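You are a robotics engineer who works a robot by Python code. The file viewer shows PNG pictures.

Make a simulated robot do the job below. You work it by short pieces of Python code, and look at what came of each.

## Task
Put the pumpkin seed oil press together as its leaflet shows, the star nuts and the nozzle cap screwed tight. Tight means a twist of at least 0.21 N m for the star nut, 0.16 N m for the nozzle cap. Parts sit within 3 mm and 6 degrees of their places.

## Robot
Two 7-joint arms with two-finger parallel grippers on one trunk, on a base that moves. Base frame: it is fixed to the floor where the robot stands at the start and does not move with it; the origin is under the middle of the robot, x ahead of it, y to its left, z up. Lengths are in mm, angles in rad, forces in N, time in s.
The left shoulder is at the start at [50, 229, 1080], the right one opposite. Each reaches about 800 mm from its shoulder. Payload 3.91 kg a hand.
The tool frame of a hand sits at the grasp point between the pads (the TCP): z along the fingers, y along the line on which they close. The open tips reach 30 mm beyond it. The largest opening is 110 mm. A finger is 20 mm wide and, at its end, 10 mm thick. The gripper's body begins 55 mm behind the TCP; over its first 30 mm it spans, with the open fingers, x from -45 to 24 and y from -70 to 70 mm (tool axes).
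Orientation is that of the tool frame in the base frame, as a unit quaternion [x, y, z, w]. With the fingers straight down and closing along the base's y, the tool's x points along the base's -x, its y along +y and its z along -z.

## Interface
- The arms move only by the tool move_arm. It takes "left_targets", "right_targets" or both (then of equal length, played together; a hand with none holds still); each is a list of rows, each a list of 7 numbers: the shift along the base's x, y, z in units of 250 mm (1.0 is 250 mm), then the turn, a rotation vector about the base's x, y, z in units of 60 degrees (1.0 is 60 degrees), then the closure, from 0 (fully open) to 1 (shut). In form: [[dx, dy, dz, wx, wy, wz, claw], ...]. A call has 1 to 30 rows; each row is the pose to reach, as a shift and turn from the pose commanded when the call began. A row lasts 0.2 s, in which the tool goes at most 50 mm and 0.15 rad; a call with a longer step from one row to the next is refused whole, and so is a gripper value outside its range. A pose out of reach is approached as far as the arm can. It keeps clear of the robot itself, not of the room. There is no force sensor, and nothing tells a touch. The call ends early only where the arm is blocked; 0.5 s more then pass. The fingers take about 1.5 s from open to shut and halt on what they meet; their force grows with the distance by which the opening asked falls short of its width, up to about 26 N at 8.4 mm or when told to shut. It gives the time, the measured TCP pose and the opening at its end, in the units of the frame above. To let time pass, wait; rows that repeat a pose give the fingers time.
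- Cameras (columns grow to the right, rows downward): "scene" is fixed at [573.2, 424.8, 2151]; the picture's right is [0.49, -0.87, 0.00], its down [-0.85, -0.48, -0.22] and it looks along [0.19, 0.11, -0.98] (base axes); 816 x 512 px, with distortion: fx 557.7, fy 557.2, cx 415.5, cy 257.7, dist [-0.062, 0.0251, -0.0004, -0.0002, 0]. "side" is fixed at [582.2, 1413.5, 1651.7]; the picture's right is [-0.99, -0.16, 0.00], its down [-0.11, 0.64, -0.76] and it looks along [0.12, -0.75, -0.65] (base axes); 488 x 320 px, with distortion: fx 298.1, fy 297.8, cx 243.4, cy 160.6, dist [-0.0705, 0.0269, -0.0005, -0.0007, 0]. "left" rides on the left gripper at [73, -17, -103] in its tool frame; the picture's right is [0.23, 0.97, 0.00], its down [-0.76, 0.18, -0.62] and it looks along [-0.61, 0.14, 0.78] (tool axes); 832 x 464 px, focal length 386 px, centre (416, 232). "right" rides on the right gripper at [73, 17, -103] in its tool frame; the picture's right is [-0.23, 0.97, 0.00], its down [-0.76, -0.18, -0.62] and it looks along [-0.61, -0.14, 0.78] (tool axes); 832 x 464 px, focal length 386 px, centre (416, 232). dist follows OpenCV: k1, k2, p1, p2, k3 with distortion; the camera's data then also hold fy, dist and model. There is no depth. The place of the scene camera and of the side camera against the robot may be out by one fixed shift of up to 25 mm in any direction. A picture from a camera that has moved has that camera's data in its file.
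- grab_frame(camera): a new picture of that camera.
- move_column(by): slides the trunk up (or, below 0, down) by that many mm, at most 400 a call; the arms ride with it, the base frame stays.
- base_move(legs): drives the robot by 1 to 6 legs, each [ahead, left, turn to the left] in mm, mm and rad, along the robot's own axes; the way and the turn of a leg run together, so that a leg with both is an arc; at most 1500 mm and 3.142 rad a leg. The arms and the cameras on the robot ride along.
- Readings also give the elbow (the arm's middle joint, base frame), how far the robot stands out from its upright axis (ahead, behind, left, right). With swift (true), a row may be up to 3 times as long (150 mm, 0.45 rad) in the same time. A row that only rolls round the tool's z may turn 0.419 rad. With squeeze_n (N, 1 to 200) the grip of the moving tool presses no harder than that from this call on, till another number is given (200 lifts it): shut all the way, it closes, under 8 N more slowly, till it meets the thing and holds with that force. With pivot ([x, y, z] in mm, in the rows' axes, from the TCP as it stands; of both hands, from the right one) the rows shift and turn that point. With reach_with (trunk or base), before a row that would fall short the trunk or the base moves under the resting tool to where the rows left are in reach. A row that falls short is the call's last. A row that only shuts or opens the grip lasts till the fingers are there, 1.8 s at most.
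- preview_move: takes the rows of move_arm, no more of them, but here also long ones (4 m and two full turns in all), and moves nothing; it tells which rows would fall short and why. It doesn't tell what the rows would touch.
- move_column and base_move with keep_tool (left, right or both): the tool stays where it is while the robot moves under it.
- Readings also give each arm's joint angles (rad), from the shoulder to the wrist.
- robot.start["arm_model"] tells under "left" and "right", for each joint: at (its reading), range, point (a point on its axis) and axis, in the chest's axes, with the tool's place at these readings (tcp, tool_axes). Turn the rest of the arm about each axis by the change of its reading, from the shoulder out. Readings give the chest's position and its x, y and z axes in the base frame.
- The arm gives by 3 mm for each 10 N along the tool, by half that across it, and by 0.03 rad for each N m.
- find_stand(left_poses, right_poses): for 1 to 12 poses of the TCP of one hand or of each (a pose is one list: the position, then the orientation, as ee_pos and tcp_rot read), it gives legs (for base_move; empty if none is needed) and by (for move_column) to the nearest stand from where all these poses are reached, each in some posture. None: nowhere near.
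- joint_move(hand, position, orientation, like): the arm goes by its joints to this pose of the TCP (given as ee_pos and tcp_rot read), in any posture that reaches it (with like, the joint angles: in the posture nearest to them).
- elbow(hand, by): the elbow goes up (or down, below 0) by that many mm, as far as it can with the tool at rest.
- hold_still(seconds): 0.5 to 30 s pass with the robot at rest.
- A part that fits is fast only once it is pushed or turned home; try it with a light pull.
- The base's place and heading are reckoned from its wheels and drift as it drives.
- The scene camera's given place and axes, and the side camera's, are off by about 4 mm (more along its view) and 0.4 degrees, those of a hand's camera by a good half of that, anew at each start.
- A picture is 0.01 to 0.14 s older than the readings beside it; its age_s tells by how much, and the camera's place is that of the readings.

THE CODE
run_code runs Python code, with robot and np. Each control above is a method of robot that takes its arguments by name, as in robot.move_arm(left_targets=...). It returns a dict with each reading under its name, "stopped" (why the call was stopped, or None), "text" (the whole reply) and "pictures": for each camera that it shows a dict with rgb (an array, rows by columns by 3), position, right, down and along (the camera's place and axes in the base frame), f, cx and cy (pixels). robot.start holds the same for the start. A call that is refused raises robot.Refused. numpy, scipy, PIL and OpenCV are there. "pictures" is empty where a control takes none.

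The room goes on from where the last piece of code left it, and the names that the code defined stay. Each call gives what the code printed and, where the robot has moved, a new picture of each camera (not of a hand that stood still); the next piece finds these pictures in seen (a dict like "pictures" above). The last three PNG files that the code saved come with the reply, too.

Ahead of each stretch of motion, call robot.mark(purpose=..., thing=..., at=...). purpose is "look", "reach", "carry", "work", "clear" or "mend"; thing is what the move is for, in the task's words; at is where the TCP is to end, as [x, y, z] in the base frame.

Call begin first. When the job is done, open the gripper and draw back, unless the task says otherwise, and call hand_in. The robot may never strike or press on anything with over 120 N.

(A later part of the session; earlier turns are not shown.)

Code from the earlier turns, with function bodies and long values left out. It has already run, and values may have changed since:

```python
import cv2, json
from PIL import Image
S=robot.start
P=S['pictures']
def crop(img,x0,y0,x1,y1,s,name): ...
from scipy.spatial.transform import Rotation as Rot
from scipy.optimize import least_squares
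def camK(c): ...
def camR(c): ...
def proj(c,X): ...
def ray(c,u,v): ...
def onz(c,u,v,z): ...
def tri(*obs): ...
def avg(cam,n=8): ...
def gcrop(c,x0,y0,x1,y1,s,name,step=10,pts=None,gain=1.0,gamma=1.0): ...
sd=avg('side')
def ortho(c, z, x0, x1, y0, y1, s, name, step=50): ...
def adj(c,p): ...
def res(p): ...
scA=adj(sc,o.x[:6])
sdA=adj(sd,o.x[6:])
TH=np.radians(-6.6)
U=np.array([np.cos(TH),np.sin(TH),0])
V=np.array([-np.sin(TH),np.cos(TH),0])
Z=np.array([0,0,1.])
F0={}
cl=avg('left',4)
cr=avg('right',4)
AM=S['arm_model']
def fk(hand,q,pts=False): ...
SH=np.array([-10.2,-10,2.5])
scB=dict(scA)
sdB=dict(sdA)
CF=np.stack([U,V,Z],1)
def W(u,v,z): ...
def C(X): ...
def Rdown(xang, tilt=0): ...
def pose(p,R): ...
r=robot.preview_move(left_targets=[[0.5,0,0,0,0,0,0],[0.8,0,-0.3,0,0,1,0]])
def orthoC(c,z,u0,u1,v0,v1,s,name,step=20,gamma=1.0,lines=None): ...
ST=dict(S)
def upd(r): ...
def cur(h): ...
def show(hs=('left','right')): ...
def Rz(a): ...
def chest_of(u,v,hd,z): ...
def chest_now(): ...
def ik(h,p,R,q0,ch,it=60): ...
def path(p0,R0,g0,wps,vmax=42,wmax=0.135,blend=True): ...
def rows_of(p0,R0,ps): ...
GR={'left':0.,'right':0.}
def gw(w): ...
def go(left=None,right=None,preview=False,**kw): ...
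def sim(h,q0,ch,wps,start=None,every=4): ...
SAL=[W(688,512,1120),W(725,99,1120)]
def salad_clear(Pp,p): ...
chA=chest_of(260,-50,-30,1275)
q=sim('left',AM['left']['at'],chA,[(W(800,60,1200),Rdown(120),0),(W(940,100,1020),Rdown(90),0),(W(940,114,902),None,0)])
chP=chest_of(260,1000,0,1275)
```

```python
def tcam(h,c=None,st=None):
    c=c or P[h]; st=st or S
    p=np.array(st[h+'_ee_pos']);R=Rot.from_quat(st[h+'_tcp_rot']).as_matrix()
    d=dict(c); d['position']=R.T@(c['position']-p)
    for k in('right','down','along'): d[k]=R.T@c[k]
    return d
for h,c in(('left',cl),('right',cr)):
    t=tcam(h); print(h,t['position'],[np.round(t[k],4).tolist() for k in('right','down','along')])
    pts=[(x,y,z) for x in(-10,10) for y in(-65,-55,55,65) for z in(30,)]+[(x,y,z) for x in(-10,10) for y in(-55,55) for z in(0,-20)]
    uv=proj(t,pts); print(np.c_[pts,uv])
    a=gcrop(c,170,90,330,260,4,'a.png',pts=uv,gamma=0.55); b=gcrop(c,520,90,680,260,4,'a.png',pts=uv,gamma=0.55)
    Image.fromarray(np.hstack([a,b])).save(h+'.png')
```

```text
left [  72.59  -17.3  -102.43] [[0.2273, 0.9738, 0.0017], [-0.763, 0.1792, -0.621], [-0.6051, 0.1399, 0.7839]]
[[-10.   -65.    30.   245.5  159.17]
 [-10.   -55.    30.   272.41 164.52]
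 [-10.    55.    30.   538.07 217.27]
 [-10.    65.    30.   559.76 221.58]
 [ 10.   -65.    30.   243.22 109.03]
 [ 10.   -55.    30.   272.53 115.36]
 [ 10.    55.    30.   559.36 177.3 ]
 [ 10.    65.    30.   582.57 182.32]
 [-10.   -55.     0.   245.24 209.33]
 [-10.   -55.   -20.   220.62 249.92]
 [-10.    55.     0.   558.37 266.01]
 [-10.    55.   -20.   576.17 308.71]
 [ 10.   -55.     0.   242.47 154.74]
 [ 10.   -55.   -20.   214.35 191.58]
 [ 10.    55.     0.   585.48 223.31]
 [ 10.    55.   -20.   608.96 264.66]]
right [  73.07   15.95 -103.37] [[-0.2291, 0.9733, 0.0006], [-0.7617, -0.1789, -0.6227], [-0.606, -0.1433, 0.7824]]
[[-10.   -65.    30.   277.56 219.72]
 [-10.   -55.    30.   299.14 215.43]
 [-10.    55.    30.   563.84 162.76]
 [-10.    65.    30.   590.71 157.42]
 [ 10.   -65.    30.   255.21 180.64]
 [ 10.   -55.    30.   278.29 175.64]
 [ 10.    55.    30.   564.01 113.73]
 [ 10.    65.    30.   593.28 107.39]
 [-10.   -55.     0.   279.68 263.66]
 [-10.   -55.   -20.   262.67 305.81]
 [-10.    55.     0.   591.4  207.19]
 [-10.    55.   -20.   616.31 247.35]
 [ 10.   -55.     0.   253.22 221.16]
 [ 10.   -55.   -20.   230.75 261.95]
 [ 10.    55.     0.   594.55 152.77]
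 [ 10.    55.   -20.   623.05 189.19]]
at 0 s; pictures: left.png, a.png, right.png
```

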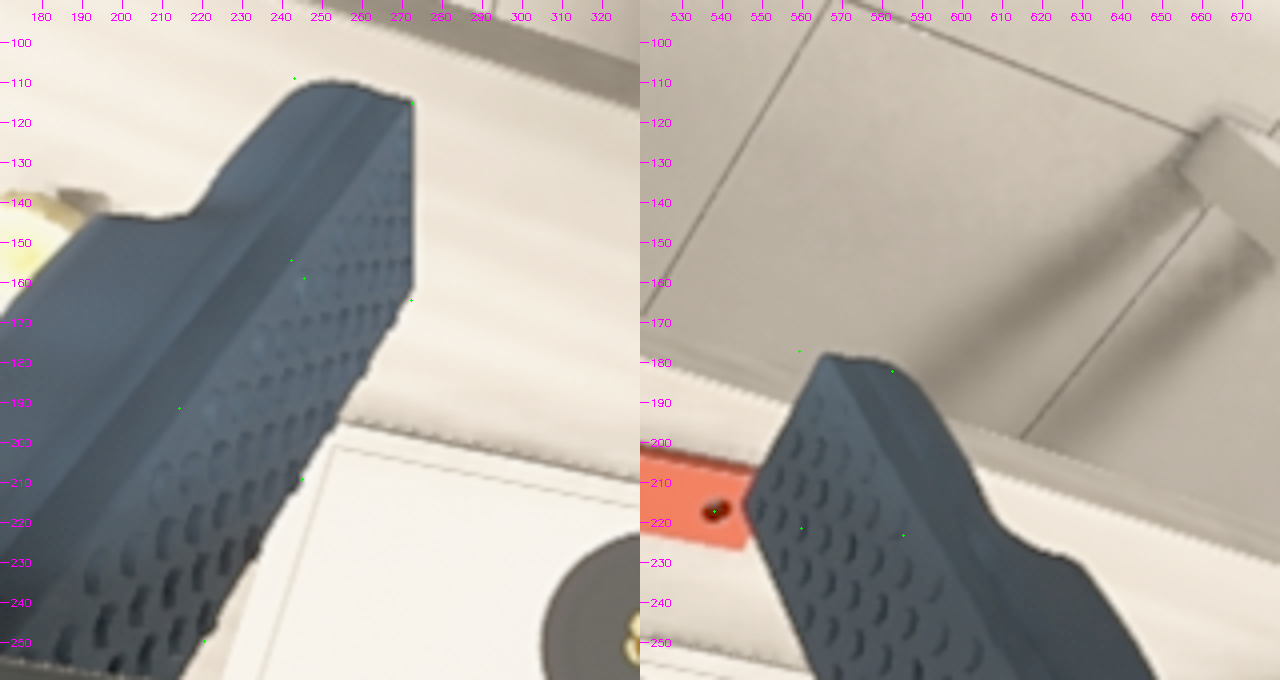

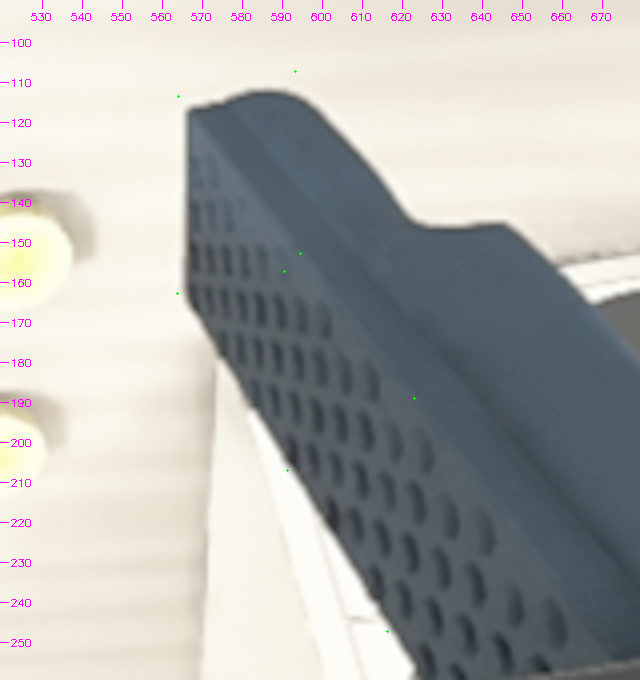

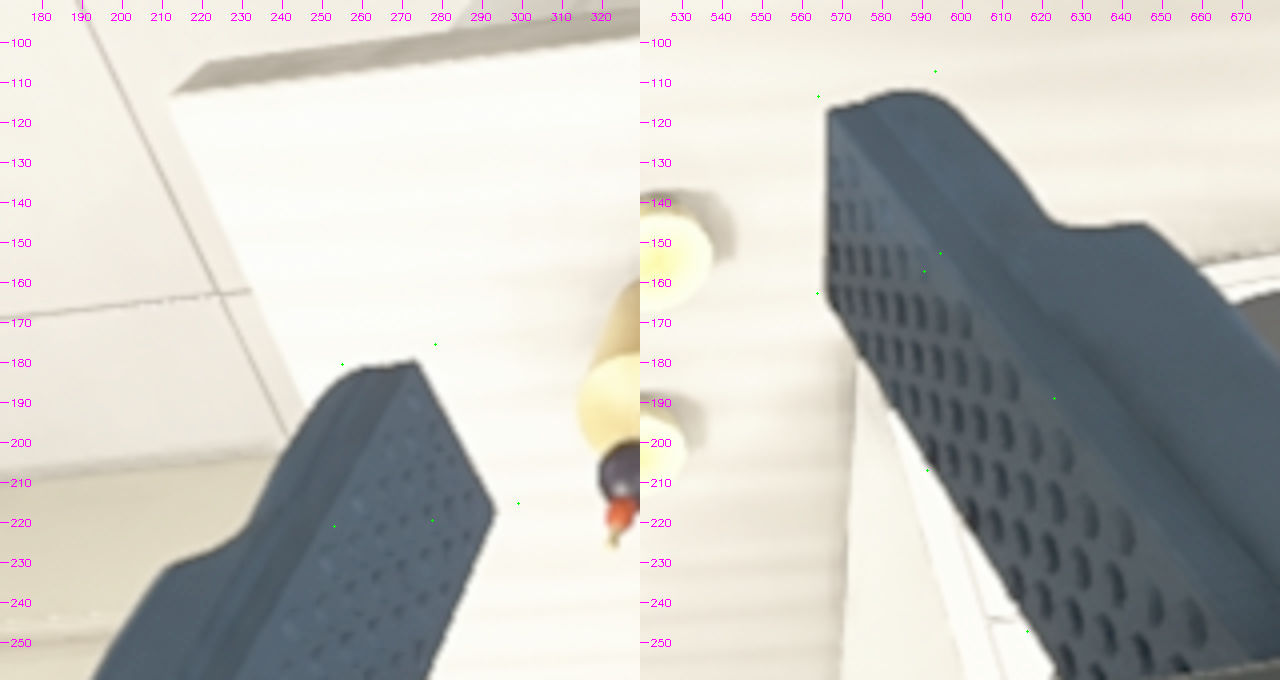

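```python
def leg_to(u,v,hd,frm=None):
    b=frm if frm is not None else ST['robot x, y, heading']; t=W(u,v,0); th=TH+np.radians(hd)-b[2]
    d=Rz(-b[2])[:2,:2]@(t[:2]-np.array(b[:2]))
    if abs(th)>1e-3:
        M=np.array([[np.sin(th),-(1-np.cos(th))],[1-np.cos(th),np.sin(th)]])/th; d=np.linalg.solve(M,d)
    return [float(d[0]),float(d[1]),float(th)]
OBS={}
def snap(h,name,n=3):
    fs=[robot.grab_frame(camera=h) for i in range(n)]
    c=dict(fs[-1]['pictures'][h]); c['rgb']=np.clip(np.mean([f['pictures'][h]['rgb'].astype(float) for f in fs],0)+.5,0,255).astype(np.uint8)
    upd(fs[-1])
    if h in('left','right'):
        c['ee']=cur(h); c['q']=ST[h+'_joint angles']; c['w']=ST[h+'_width']; c['hand']=h; c['chest']=chest_now()
    OBS[name]=c; return c
robot.mark(purpose='reach',thing='barrel',at=[float(x) for x in W(940,114,902)])
upd(robot.move_column(by=195)); show()
l=leg_to(260,-50,-30); print(l)
upd(robot.base_move(legs=[l])); show()
r=robot.grab_frame(camera='left'); print(r.keys())
```

```text
left uvz [ 362.72  206.96 1308.9 ] x [-0.993, -0.117, -0.002] z [0.002, 0.002, -1.0] w 109.8 q [1.913, 0.698, -1.246, 1.815, -1.148, 2.012, -1.881] elb [ 233.15  442.83 1363.2 ]
right uvz [ 408.33  -87.25 1346.6 ] x [-0.993, -0.117, -0.0] z [-0.0, 0.002, -1.0] w 109.9 q [2.039, 0.569, -1.319, 1.646, -1.096, 2.011, -1.904] elb [ 327.17 -343.67 1401.4 ]
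base [-1.73  1.01] 6.6 chest z 1273.0 out [440.0, 295.0, 481.0, 447.0] t 3.0
[271.22106382257493, 3.1804328952315375, -0.6387905062299246]
left uvz [ 675.53 -100.52 1309.9 ] x [-0.864, 0.504, -0.002] z [0.002, -0.0, -1.0] w 109.8 q [1.913, 0.696, -1.246, 1.815, -1.148, 2.012, -1.881] elb [ 717.8   164.09 1361.9 ]
right uvz [ 536.31 -362.46 1347.8 ] x [-0.864, 0.504, 0.001] z [0.0, 0.002, -1.0] w 109.9 q [2.04, 0.569, -1.319, 1.644, -1.094, 2.012, -1.904] elb [ 322.11 -525.26 1401.5 ]
base [267.43 -47.48] -30.07 chest z 1274.0 out [439.0, 295.0, 481.0, 447.0] t 5.2
dict_keys(['stopped', 'text', 'taken', 'pictures'])
at 5 s; pictures: scene, right, left, side
```

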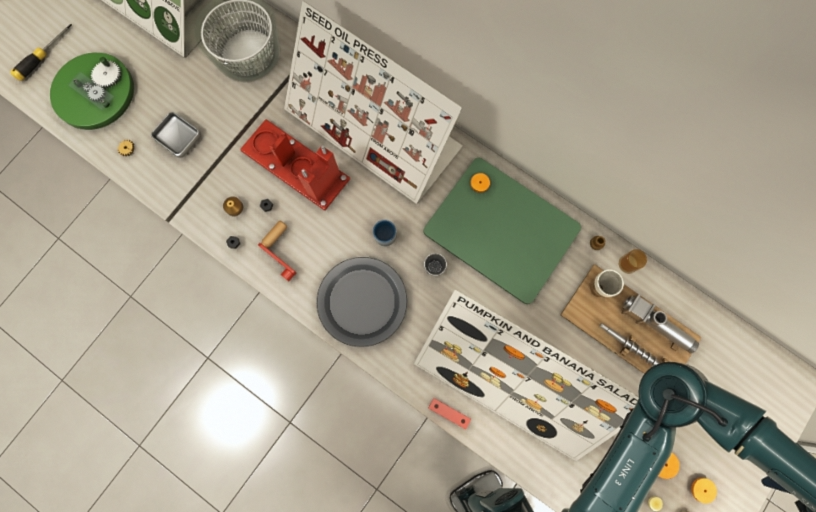

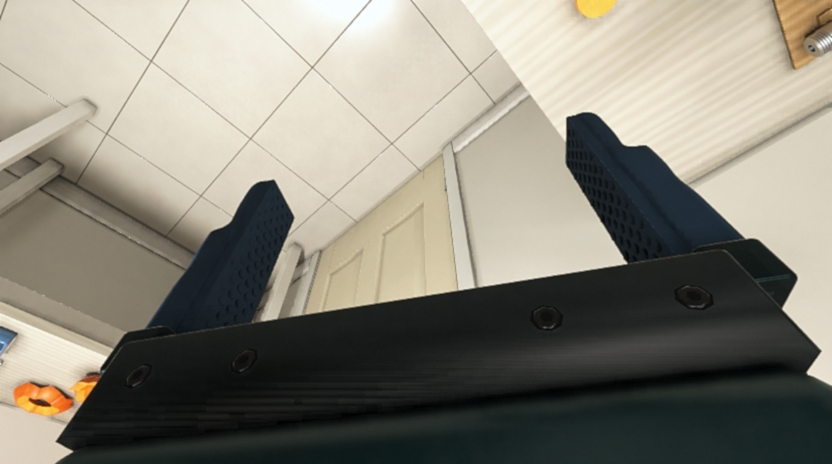

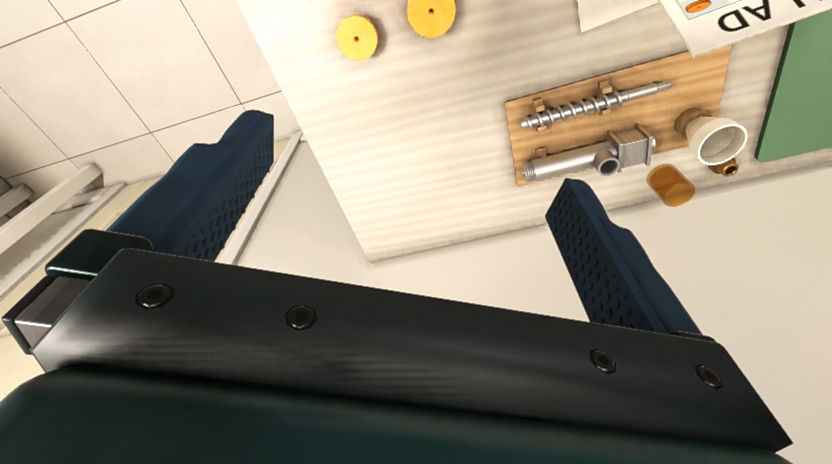

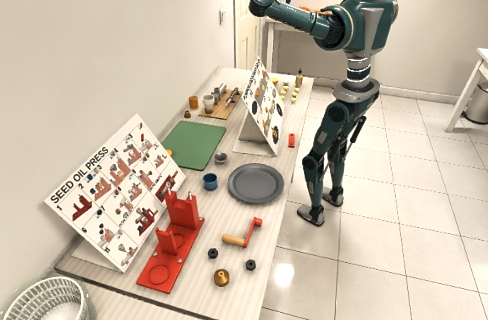

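```python
snap('left','A0')
q=sim('left',ST['left_joint angles'],chest_now(),[(W(870,50,1120),Rdown(280),0),(W(930,105,1010),Rdown(450),0),(W(940,114,902),None,0)])
print(go(left=[(W(870,50,1120),Rdown(280),0),(W(930,105,1010),Rdown(450),0),(W(940,114,902),None,0)],preview=True))
gcrop(OBS['A0'],490,40,770,220,5,'a.png',pts=proj(OBS['A0'],[F0[k]+SH for k in('neck_top','hop_top','glass_top','bush_top','worm_end')]))
```

```text
0 [ 687.  -92. 1299.] [ 1.9   0.74 -1.27  1.83 -1.17  1.99 -1.79] 0.0 0.0 elb [ 715.  177. 1358.] wr [ 687.  -92. 1489.] salad 230
4 [ 733.  -57. 1254.] [ 1.85  0.9  -1.36  1.86 -1.27  1.92 -1.45] 0.0 0.0 elb [ 709.  222. 1335.] wr [ 733.  -57. 1444.] salad 206
8 [ 779.  -21. 1209.] [ 1.78  1.03 -1.44  1.82 -1.38  1.85 -1.11] 0.0 0.0 elb [ 699.  256. 1314.] wr [ 779.  -21. 1399.] salad 159
12 [ 824.   14. 1165.] [ 1.72  1.11 -1.5   1.74 -1.47  1.75 -0.77] 0.0 0.0 elb [ 690.  277. 1298.] wr [ 824.   14. 1355.] salad 138
16 [ 870.   50. 1120.] [ 1.64  1.15 -1.55  1.59 -1.54  1.65 -0.42] 0.0 0.0 elb [ 685.  286. 1285.] wr [ 870.   50. 1310.] salad 153
20 [ 881.   60. 1100.] [ 1.61  1.15 -1.57  1.55 -1.56  1.61  0.07] 0.0 0.0 elb [ 685.  287. 1279.] wr [ 881.   60. 1290.] salad 161
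24 [ 892.   70. 1080.] [ 1.57  1.15 -1.59  1.5  -1.57  1.56  0.56] 0.0 0.0 elb [ 684.  288. 1274.] wr [ 892.   70. 1270.] salad 154
28 [ 903.   80. 1060.] [ 1.54  1.15 -1.6   1.45 -1.58  1.51  1.05] 0.0 0.0 elb [ 685.  287. 1269.] wr [ 903.   80. 1250.] salad 146
32 [ 914.   90. 1040.] [ 1.5   1.14 -1.61  1.38 -1.58  1.46  1.54] 0.0 0.0 elb [ 686.  284. 1263.] wr [ 914.   90. 1230.] salad 138
36 [ 925.  100. 1020.] [ 1.46  1.12 -1.62  1.31 -1.58  1.42  2.02] 0.0 0.0 elb [ 688.  280. 1257.] wr [ 925.  100. 1210.] salad 129
40 [937. 111. 938.] [ 1.31  1.04 -1.66  1.14 -1.56  1.23  2.2 ] 0.0 0.0 elb [ 696.  261. 1228.] wr [ 937.  111. 1128.] salad 93
41 [940. 114. 902.] [ 1.24  0.99 -1.66  1.04 -1.54  1.16  2.15] 0.0 0.0 elb [ 699.  248. 1211.] wr [ 940.  114. 1092.] salad 75
every row is in reach
at 5 s; pictures: scene, side, a.png
```

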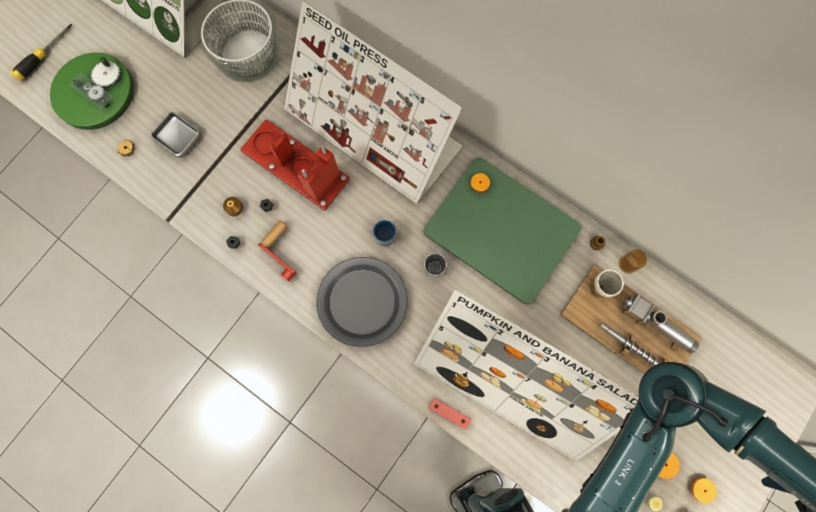

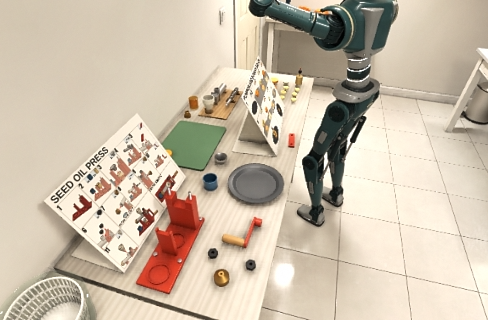

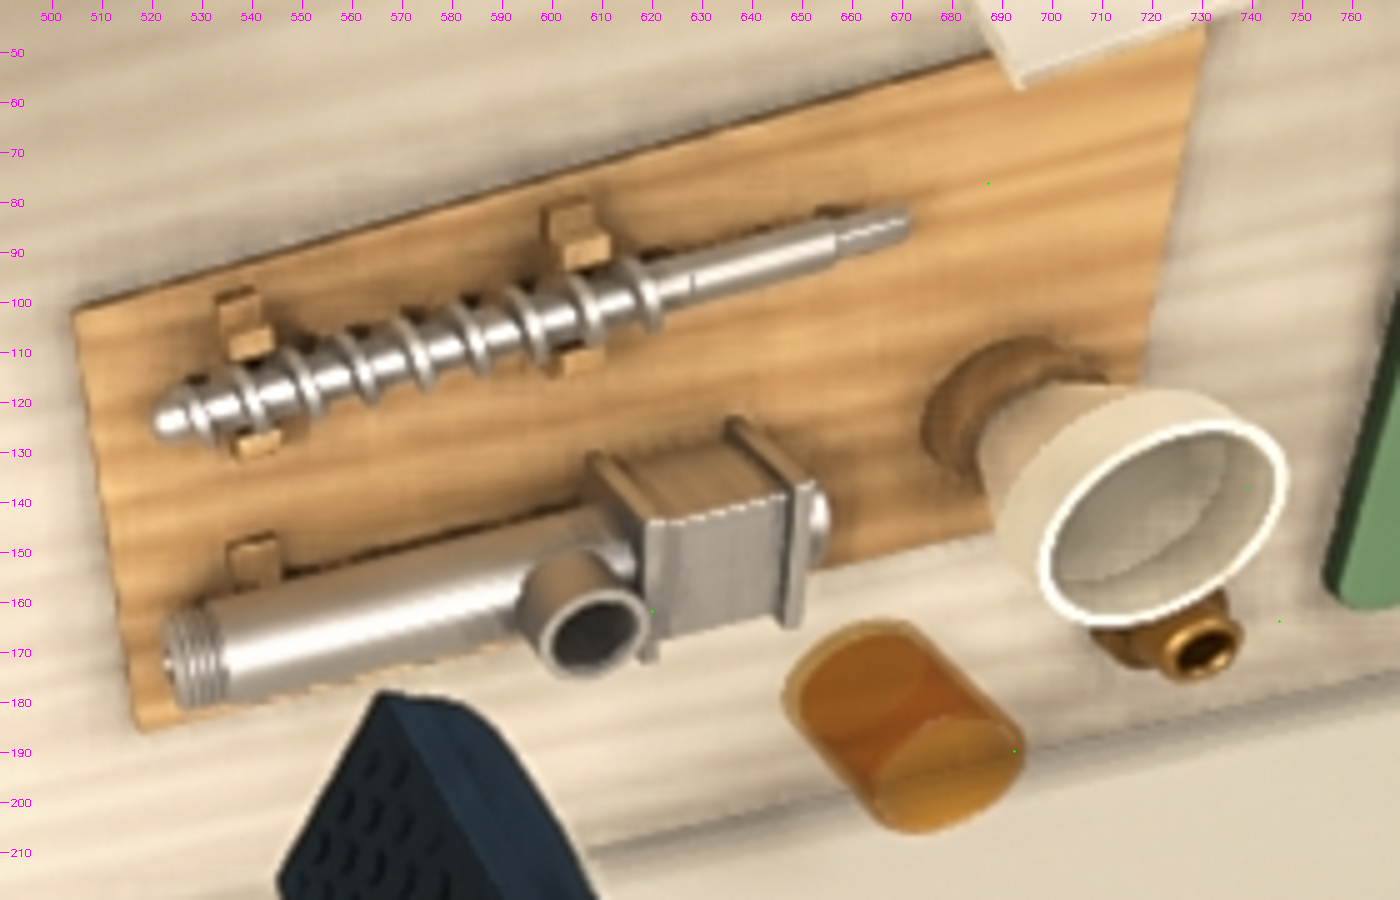

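```python
go(left=[(W(870,30,1110),Rdown(280),gw(80))]); show(['left']); snap('left','A1')
def armclear(h):
    cp,cR=chest_now(); a,B,Pp,A=fk(h,ST[h+'_joint angles'],True); return round(salad_clear(Pp@cR.T+cp,cR@a+cp)), cR@a+cp-cur(h)[0]
print(armclear('left'))
```

```text
left uvz [ 872.17   28.84 1109.5 ] x [0.174, -0.985, 0.001] z [-0.004, -0.002, -1.0] w 80.2 q [1.799, 1.084, -1.801, 1.569, -1.461, 1.543, -0.396] elb [ 692.11  272.96 1305.2 ]
base [267.96 -47.72] -30.07 chest z 1273.2 out [572.0, 295.0, 557.0, 447.0] t 9.6
(161, array([-1.94,  0.59, -0.21]))
at 10 s; pictures: scene, left, side
```

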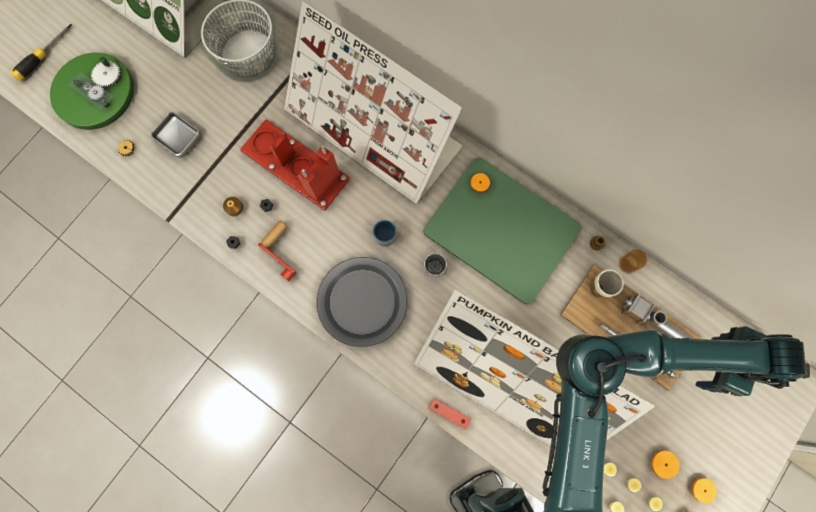

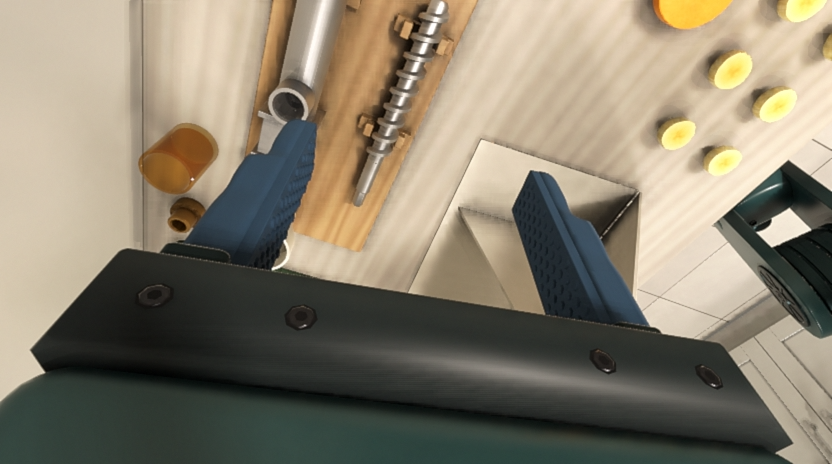

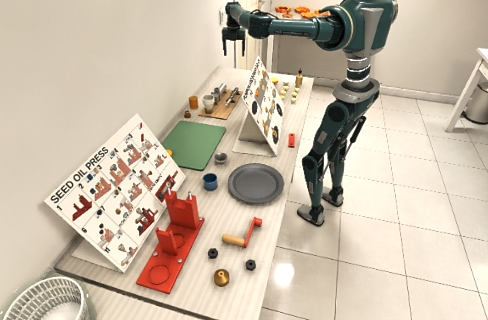

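```python
gcrop(OBS['A1'],125,0,465,255,4,'a.png')
A0,A1=OBS['A0'],OBS['A1']
for k,a,b in [('neck',(608.7,165.7),(288,104)),('bush',(729.7,169.3),(177.5,223.5)),('wormend',(671,84.5),(357,204.5)),('glass',(679.5,194.5),(165,173))]:
    X,e=tri((A0,*a),(A1,*b)); print(k,C(X),np.round(e,1))
```

```text
neck [952.43 105.06 909.96] [3.9 3.9]
bush [1047.9   310.02  864.32] [2.2 2.2]
wormend [869.61 198.12 877.66] [3.3 3.3]
glass [1046.92  218.32  898.04] [2.6 2.6]
at 10 s; pictures: a.png
```

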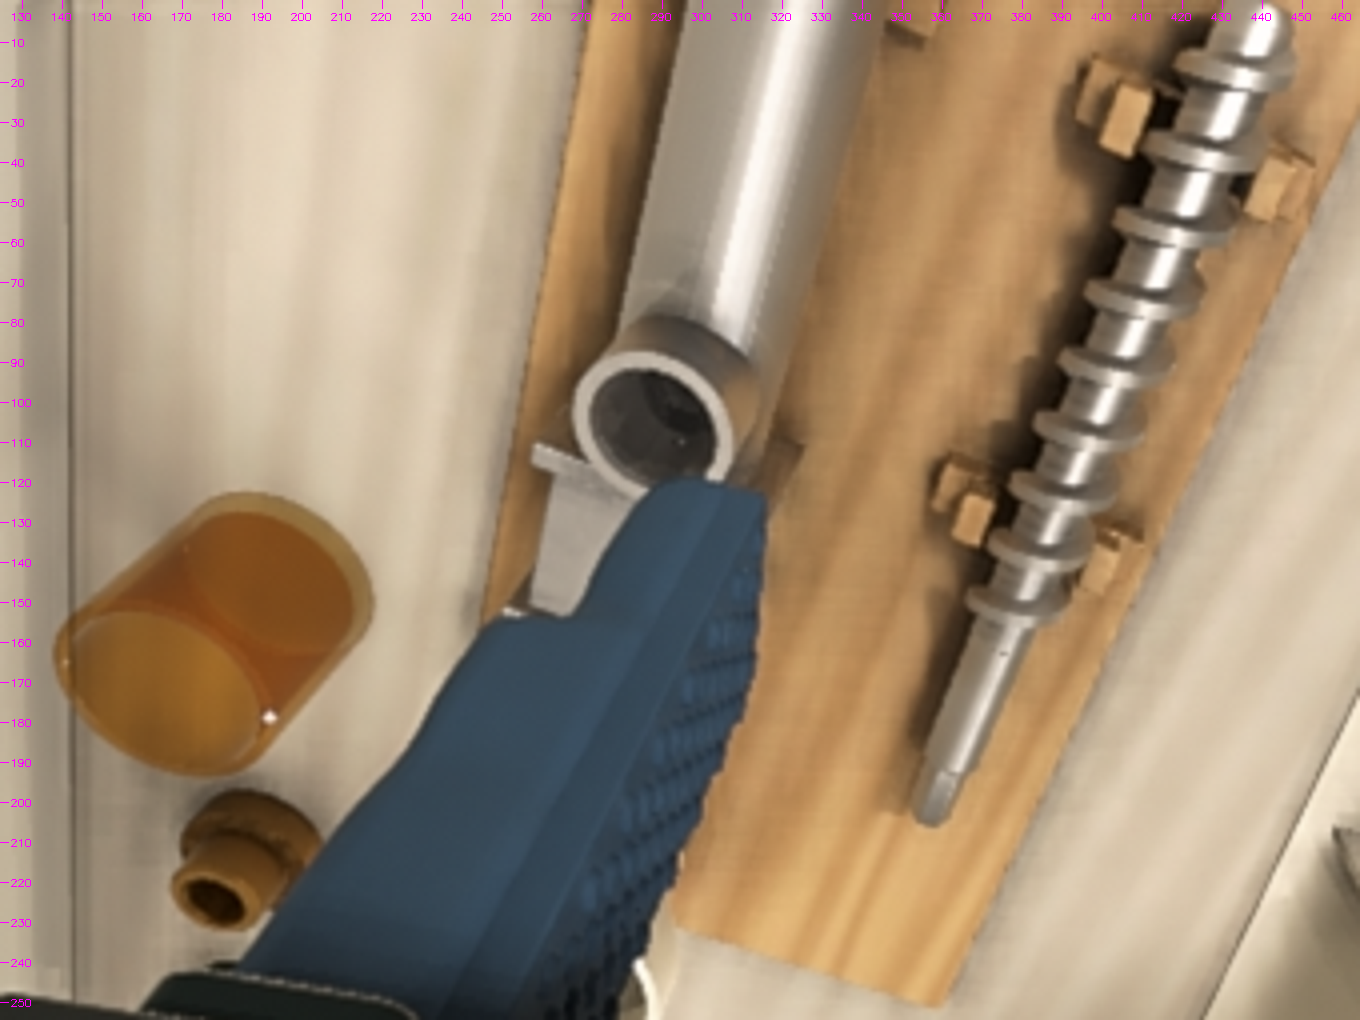

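```python
go(left=[(W(944,104,1005),Rdown(450),gw(70))]); show(['left']); snap('left','A2'); print(armclear('left'))
```

```text
left uvz [ 943.85  103.57 1005.4 ] x [0.001, 1.0, -0.0] z [-0.006, -0.0, -1.0] w 71.2 q [1.599, 1.049, -1.908, 1.18, -1.431, 1.293, 2.206] elb [ 698.52  260.21 1276.5 ]
base [267.96 -47.72] -30.07 chest z 1278.2 out [570.0, 295.0, 556.0, 448.0] t 14.4
(144, array([-0.11,  0.46, -0.24]))
at 14 s; pictures: scene, left, side
```

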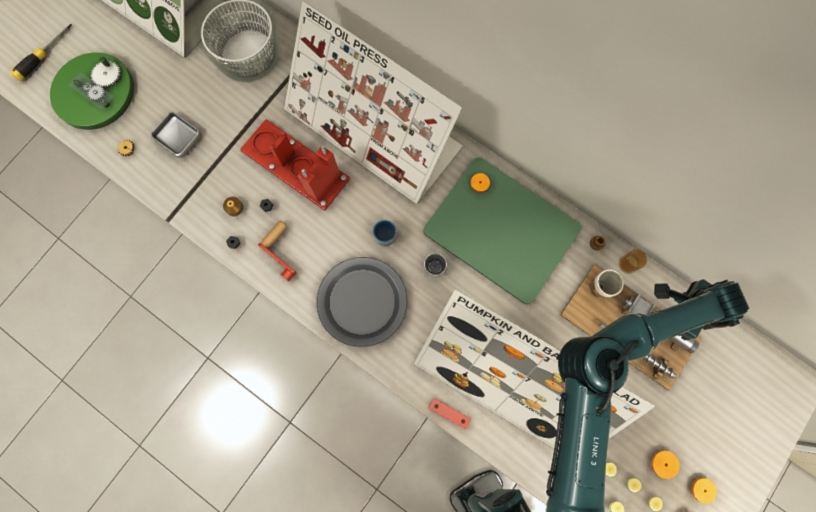

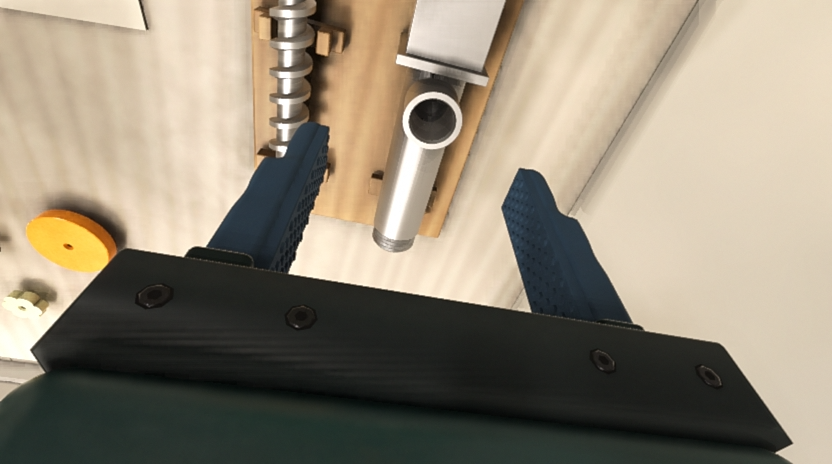

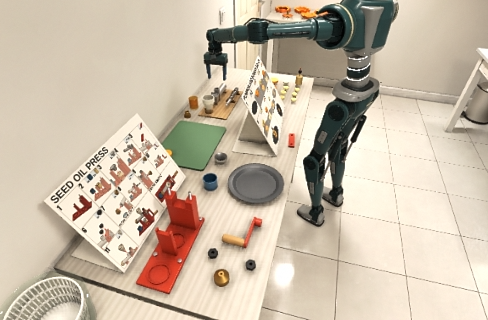

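```python
A2=OBS['A2']
gcrop(A2,240,0,540,260,4.5,'a.png')
a=gcrop(A2,0,0,200,330,3.2,'b.png',step=20)
b=gcrop(A0,320,0,620,100,3.2,'b.png',step=20)
c=gcrop(A1,440,0,740,230,3.2,'b.png',step=20)
Image.fromarray(np.hstack([a,np.vstack([b,c])])).save('b.png')
print(C(tri((A1,288,104),(A2,432,120.5))[0]),tri((A1,288,104),(A2,432,120.5))[1],C(tri((A0,608.7,165.7),(A2,432,120.5))[0]))
for c in(A0,A1,A2):
    p,R=c['ee']; print(R.T@(c['position']-p),R.T@c['along'],R.T@c['right'])
```

```text
[952.4  100.73 910.1 ] [np.float64(0.8800364901497045), np.float64(0.8800364901496571)] [950.6  105.21 918.13]
[  71.51  -16.29 -103.15] [-0.61  0.14  0.78] [0.23 0.97 0.  ]
[  73.41  -17.24 -102.28] [-0.61  0.14  0.78] [0.22 0.97 0.  ]
[  74.72  -16.54 -103.43] [-0.61  0.14  0.78] [0.23 0.97 0.  ]
at 14 s; pictures: a.png, b.png
```

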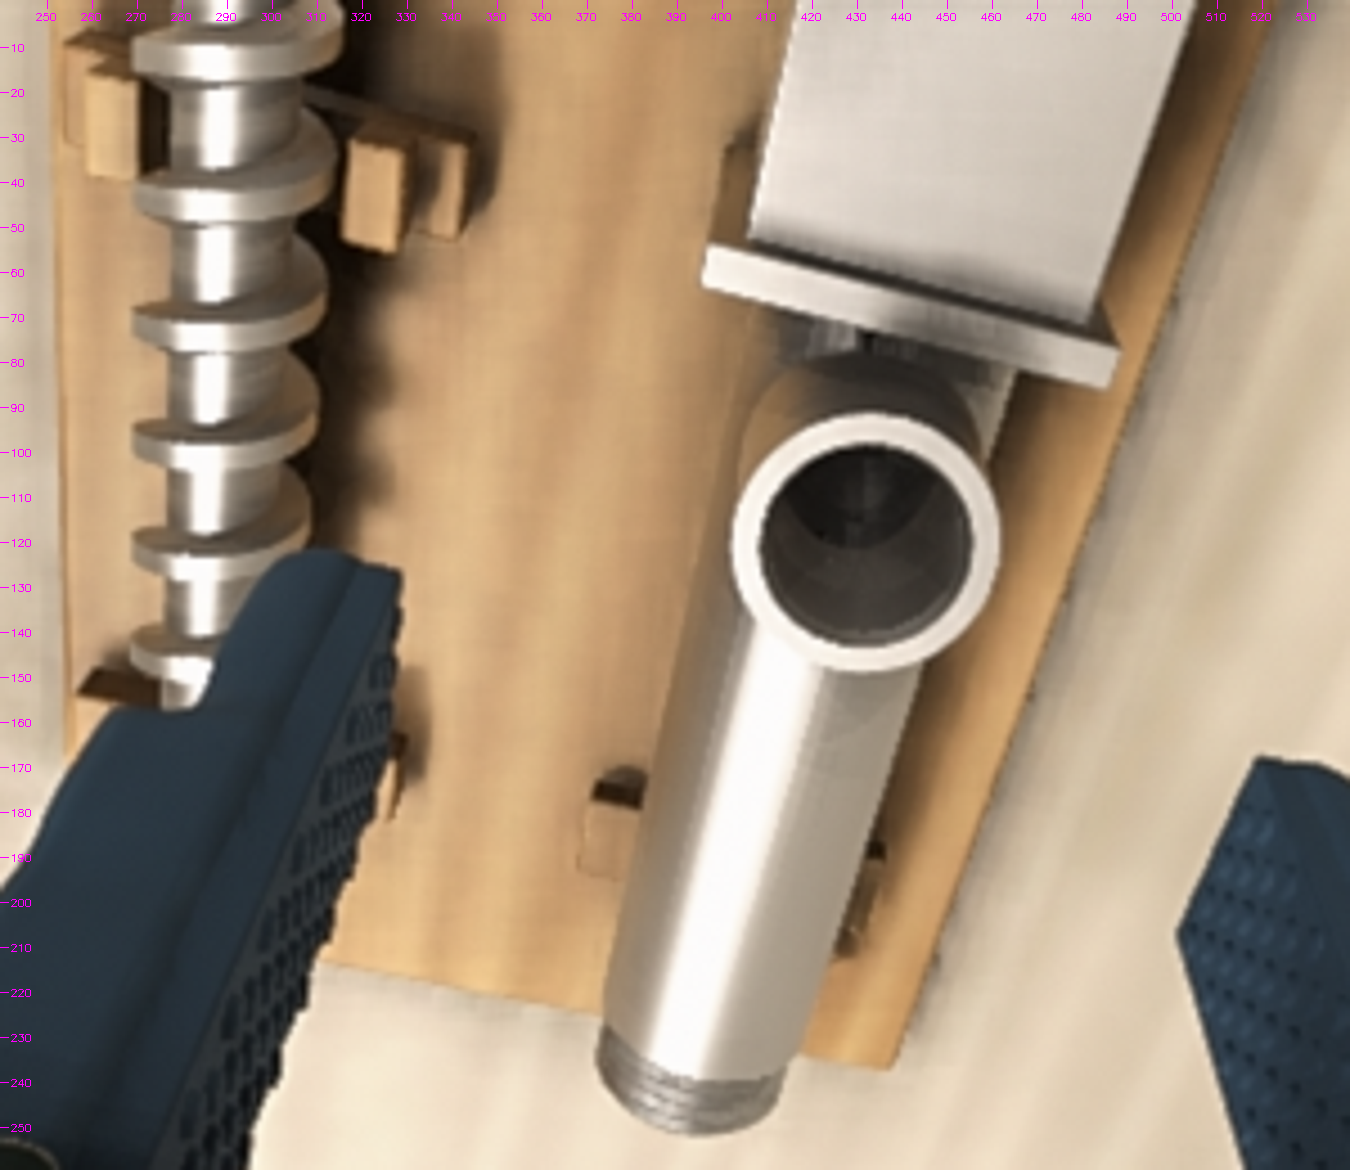

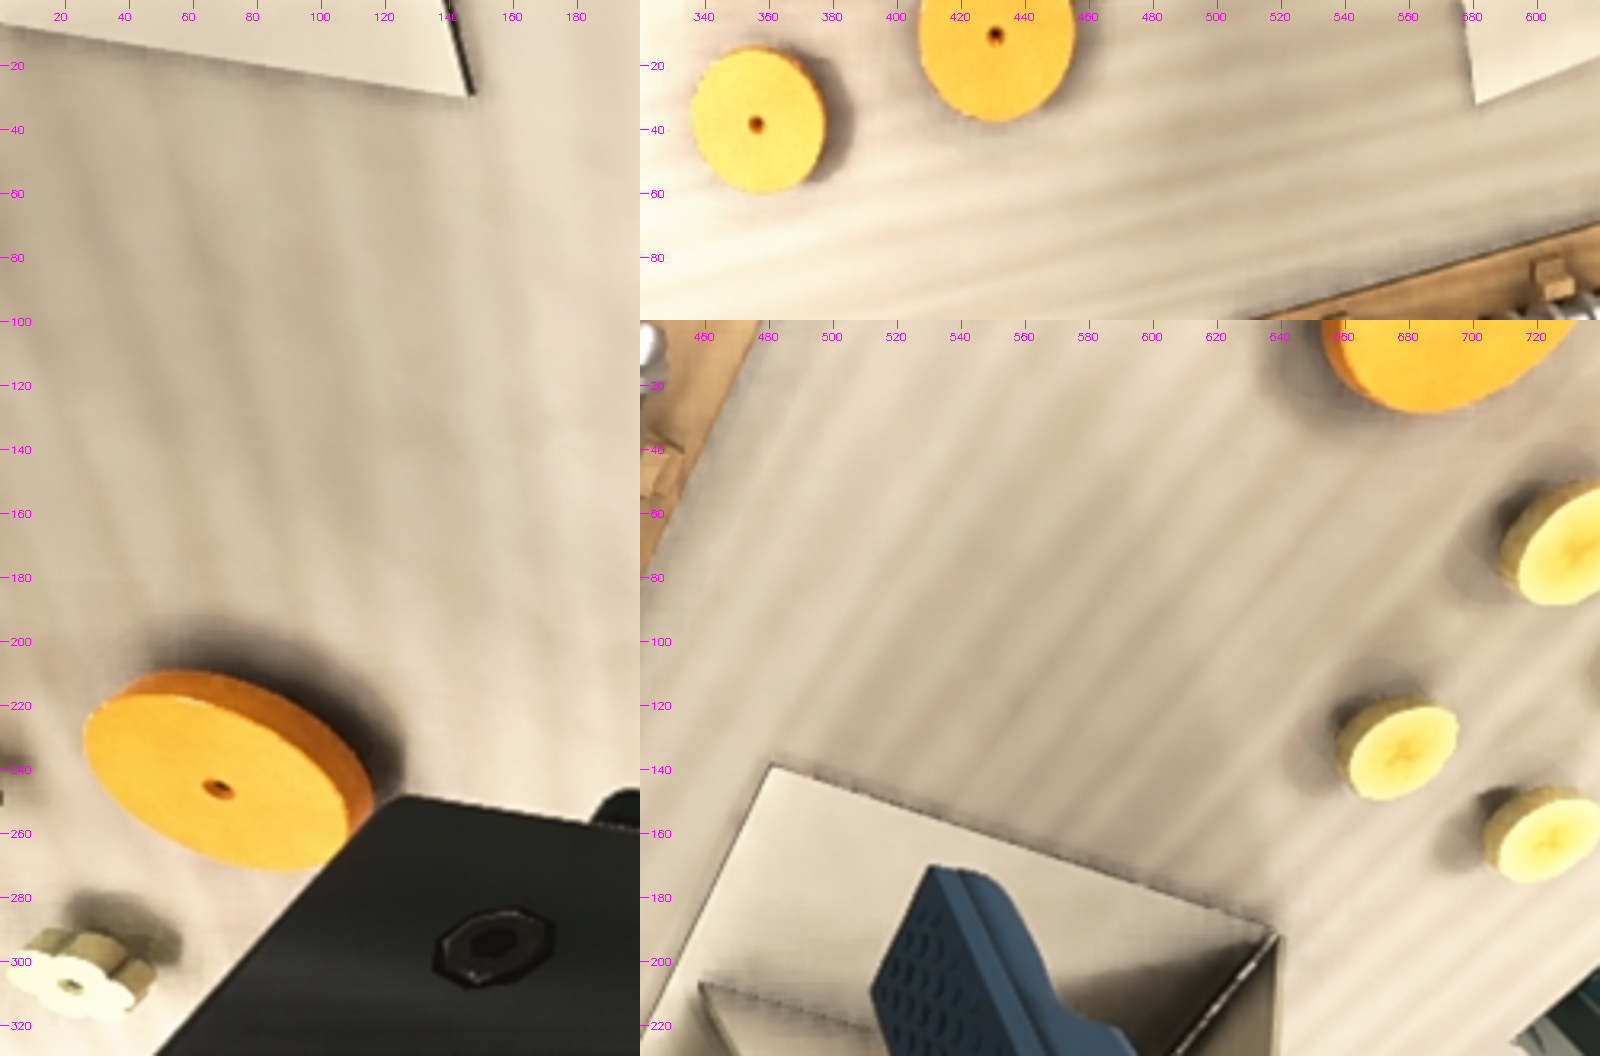

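```python
def nominal(h):
    s=-1 if h=='left' else 1
    pos=np.array([73.,17.*s,-103.])
    al=np.array([-0.6070,-0.1415*s,0.7820]); rt=np.array([-0.2272*s,0.9738,0]); al/=np.linalg.norm(al); rt-=al*(al@rt); rt/=np.linalg.norm(rt)
    return pos,np.array([rt,np.cross(al,rt),al])   # rows: right,down,along in tool axes
def toolpose(c):
    h=c['hand']; pos,M=nominal(h); Rc=camR(c).T@M; pc=c['position']-Rc@pos
    pe,Re=c['ee']
    R=Rot.from_matrix([Rc,Re]).mean().as_matrix()
    return (pc+pe)/2,R
MOUNT={'left':np.zeros(6),'right':np.zeros(6)}
def mkcam(h,p,R,m=None,rgb=None):
    m=MOUNT[h] if m is None else m
    pos,M=nominal(h); M2=M@Rot.from_rotvec(m[3:]).as_matrix().T@R.T
    return dict(position=p+R@(pos+m[:3]),right=M2[0],down=M2[1],along=M2[2],f=385.8,cx=416.,cy=232.,rgb=rgb)
DP={}
def cam(name):
    c=OBS[name]; p,R=toolpose(c); d=DP.get(name,np.zeros(6))
    return mkcam(c['hand'],p+d[:3],Rot.from_rotvec(d[3:]).as_matrix()@R,rgb=c['rgb'])
def tcamera(name): return mkcam(OBS[name]['hand'],np.zeros(3),np.eye(3),rgb=OBS[name]['rgb'])
FING=[] # hand,width,xsign,ysign,pixel
FING+=[('left',109.8,1,-1,(272.8,114.8)),('left',109.8,-1,-1,(273,161.3)),('left',109.8,1,1,(566.3,177.3)),('left',109.8,-1,1,(545.3,215.7))]
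FING+=[('right',109.9,1,-1,(273.3,179.3)),('right',109.9,-1,-1,(293.3,217.5)),('right',109.9,1,1,(566.3,116.8)),('right',109.9,-1,1,(565.7,163.5))]
FING+=[('left',71.2,1,-1,(328.8,126.3)),('left',71.2,1,1,(518.8,167.7)),('left',71.2,-1,1,(501,207.3)),('left',80.2,1,-1,(316,122.7)),('left',80.2,1,1,(530,170)),('left',80.2,-1,1,(511.7,209))]
FT={}  # feature -> {view:(u,v)}
PT={}
def bundle(verbose=True,sp=0.6,sr=0.0015,px=0.6):
    global FP
    views=sorted({v for f in FT.values() for v in f}); names=list(FT)
    TP={v:toolpose(OBS[v]) for v in views}
    X0=[tri(*[(cam(v),*uv) for v,uv in FT[k].items()])[0] for k in names]
    nv=len(views)
    def unpack(x): return {'left':x[:6],'right':x[6:12]},x[12:15],x[15:15+6*nv].reshape(-1,6),x[15+6*nv:].reshape(-1,3)
    def f(x):
        m,fp,d,X=unpack(x); r=[]
        cs={v:mkcam(OBS[v]['hand'],TP[v][0]+d[i,:3],Rot.from_rotvec(d[i,3:]).as_matrix()@TP[v][1],m[OBS[v]['hand']]) for i,v in enumerate(views)}
        for i,v in enumerate(views):
            js=[j for j,k in enumerate(names) if v in FT[k]]
            r.append(((proj(cs[v],X[js])-np.array([FT[names[j]][v] for j in js]))/px).ravel())
        tc={h:mkcam(h,np.zeros(3),np.eye(3),m[h]) for h in m}
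        for h,w,sx,sy,uv in FING: r.append((proj(tc[h],[sx*(10+fp[0]),sy*(w/2+fp[1]),30+fp[2]])[0]-uv)/0.8)
        sg=np.array([2,2,2,.004,.004,.004])
        r+= [m['left']/sg,m['right']/sg,fp/np.array([1,1.5,1.]),(d/np.array([sp]*3+[sr]*3)).ravel()]
        return np.concatenate(r)
    x0=np.r_[MOUNT['left'],MOUNT['right'],0,0,0,np.concatenate([DP.get(v,np.zeros(6)) for v in views]),np.ravel(X0)]
    sc_=np.r_[[1,1,1,.003,.003,.003]*2,1,1,1,[1,1,1,.003,.003,.003]*nv,np.ones(3*len(names))]
    o=least_squares(f,x0,x_scale=sc_,loss='soft_l1',f_scale=2,max_nfev=25)
    m,FP,d,X=unpack(o.x); MOUNT.update(m)
    for i,v in enumerate(views): DP[v]=d[i]
    for j,k in enumerate(names): PT[k]=X[j]
    if verbose:
        for h in m: print(h,m[h][:3],np.degrees(m[h][3:]))
        print('finger',FP,'cost',round(o.cost,1))
        for i,v in enumerate(views): print(v,d[i,:3],d[i,3:]*1000)
        for k in names:
            if verbose is True or k.startswith(verbose): print(k,C(PT[k]),{v:round(float(np.linalg.norm(proj(cam(v),PT[k])[0]-uv)),1) for v,uv in FT[k].items()})
FT.update({'A_neck':{'A0':(608.7,165.7),'A1':(287.8,105.4),'A2':(432.1,120.8)},
'A_foot':{'A0':(581,32),'A1':(481,138.3),'A2':(147,30)},
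'A_pump':{'A0':(431,10.3),'A2':(68,246)},
'A_fl_far':{'A0':(618,172.3),'A1':(258,110),'A2':(485.7,85.7)},
'A_fl_near':{'A0':(618.7,143.5),'A2':(395.3,63)},
'A_tray':{'A0':(517.3,185.7),'A2':(437.7,237)},
'A_tray2':{'A0':(730.5,44.5),'A1':(359.7,251)},
'A_bush':{'A0':(729.7,169.3),'A1':(178,224.3)},
'A_wend':{'A0':(671,84.5),'A1':(357,204.5)},
'A_glass':{'A0':(679.5,194.5),'A1':(165,173)}})
bundle()
```

```text
left [-0.99 -1.39  1.75] [ 0.12 -0.34  0.03]
right [-0.44 -0.62  1.52] [-0.    0.01  0.01]
finger [-0.54  0.65 -0.81] cost 8.7
A0 [ 0.08 -0.17  0.02] [-0.47 -0.56 -0.33]
A1 [-0.19  0.03 -0.16] [ 0.03  0.39 -0.09]
A2 [0.11 0.14 0.14] [0.09 0.17 0.13]
A_neck [950.48 101.17 917.87] {'A0': 0.7, 'A1': 0.3, 'A2': 0.1}
A_foot [777.79  90.51 851.93] {'A0': 0.1, 'A1': 0.3, 'A2': 0.2}
A_pump [692.59 -90.22 870.11] {'A0': 0.2, 'A2': 0.1}
A_fl_far [974.24 120.41 904.88] {'A0': 0.5, 'A1': 0.2, 'A2': 0.1}
A_fl_near [926.74 120.34 903.46] {'A0': 0.1, 'A2': 0.1}
A_tray [988.74 -22.17 854.79] {'A0': 0.0, 'A2': 0.0}
A_tray2 [845.19 270.34 865.82] {'A0': 0.8, 'A1': 0.7}
A_bush [1040.63  297.83  878.06] {'A0': 0.5, 'A1': 0.4}
A_wend [870.07 194.14 882.33] {'A0': 0.1, 'A1': 0.1}
A_glass [1040.88  209.79  908.75] {'A0': 0.1, 'A1': 0.0}
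at 14 s; pictures: none, as the robot has not moved
```

```python
def circ(c,n,r,k=72):
    n=np.array(n,float)/np.linalg.norm(n); a=np.cross(n,[0.3,0.5,0.81]); a/=np.linalg.norm(a); b=np.cross(n,a); t=np.linspace(0,2*np.pi,k,endpoint=False)[:,None]
    return np.array(c,float)+r*(np.cos(t)*a+np.sin(t)*b)
def seg(a,b,k=20): return np.array(a,float)+(np.array(b,float)-np.array(a,float))*np.linspace(0,1,k)[:,None]
c=cam('A2')
pts=np.vstack([circ(W(950.5,101.2,917.9),Z,15),circ(W(950.5,101.2,917.9),Z,12),circ(W(950.5,0,880),V,17),circ(W(950.5,50,880),V,17),circ(W(950.5,-13,880),V,16)])
gcrop(c,340,0,540,260,4.5,'a.png',pts=proj(c,pts))
orthoC(c,880,840,1000,-40,180,6,'b.png')
c0=cam('A0'); gcrop(c0,490,40,770,220,5,'c.png',pts=proj(c0,pts))
```

```text
at 14 s; pictures: a.png, b.png, c.png
```

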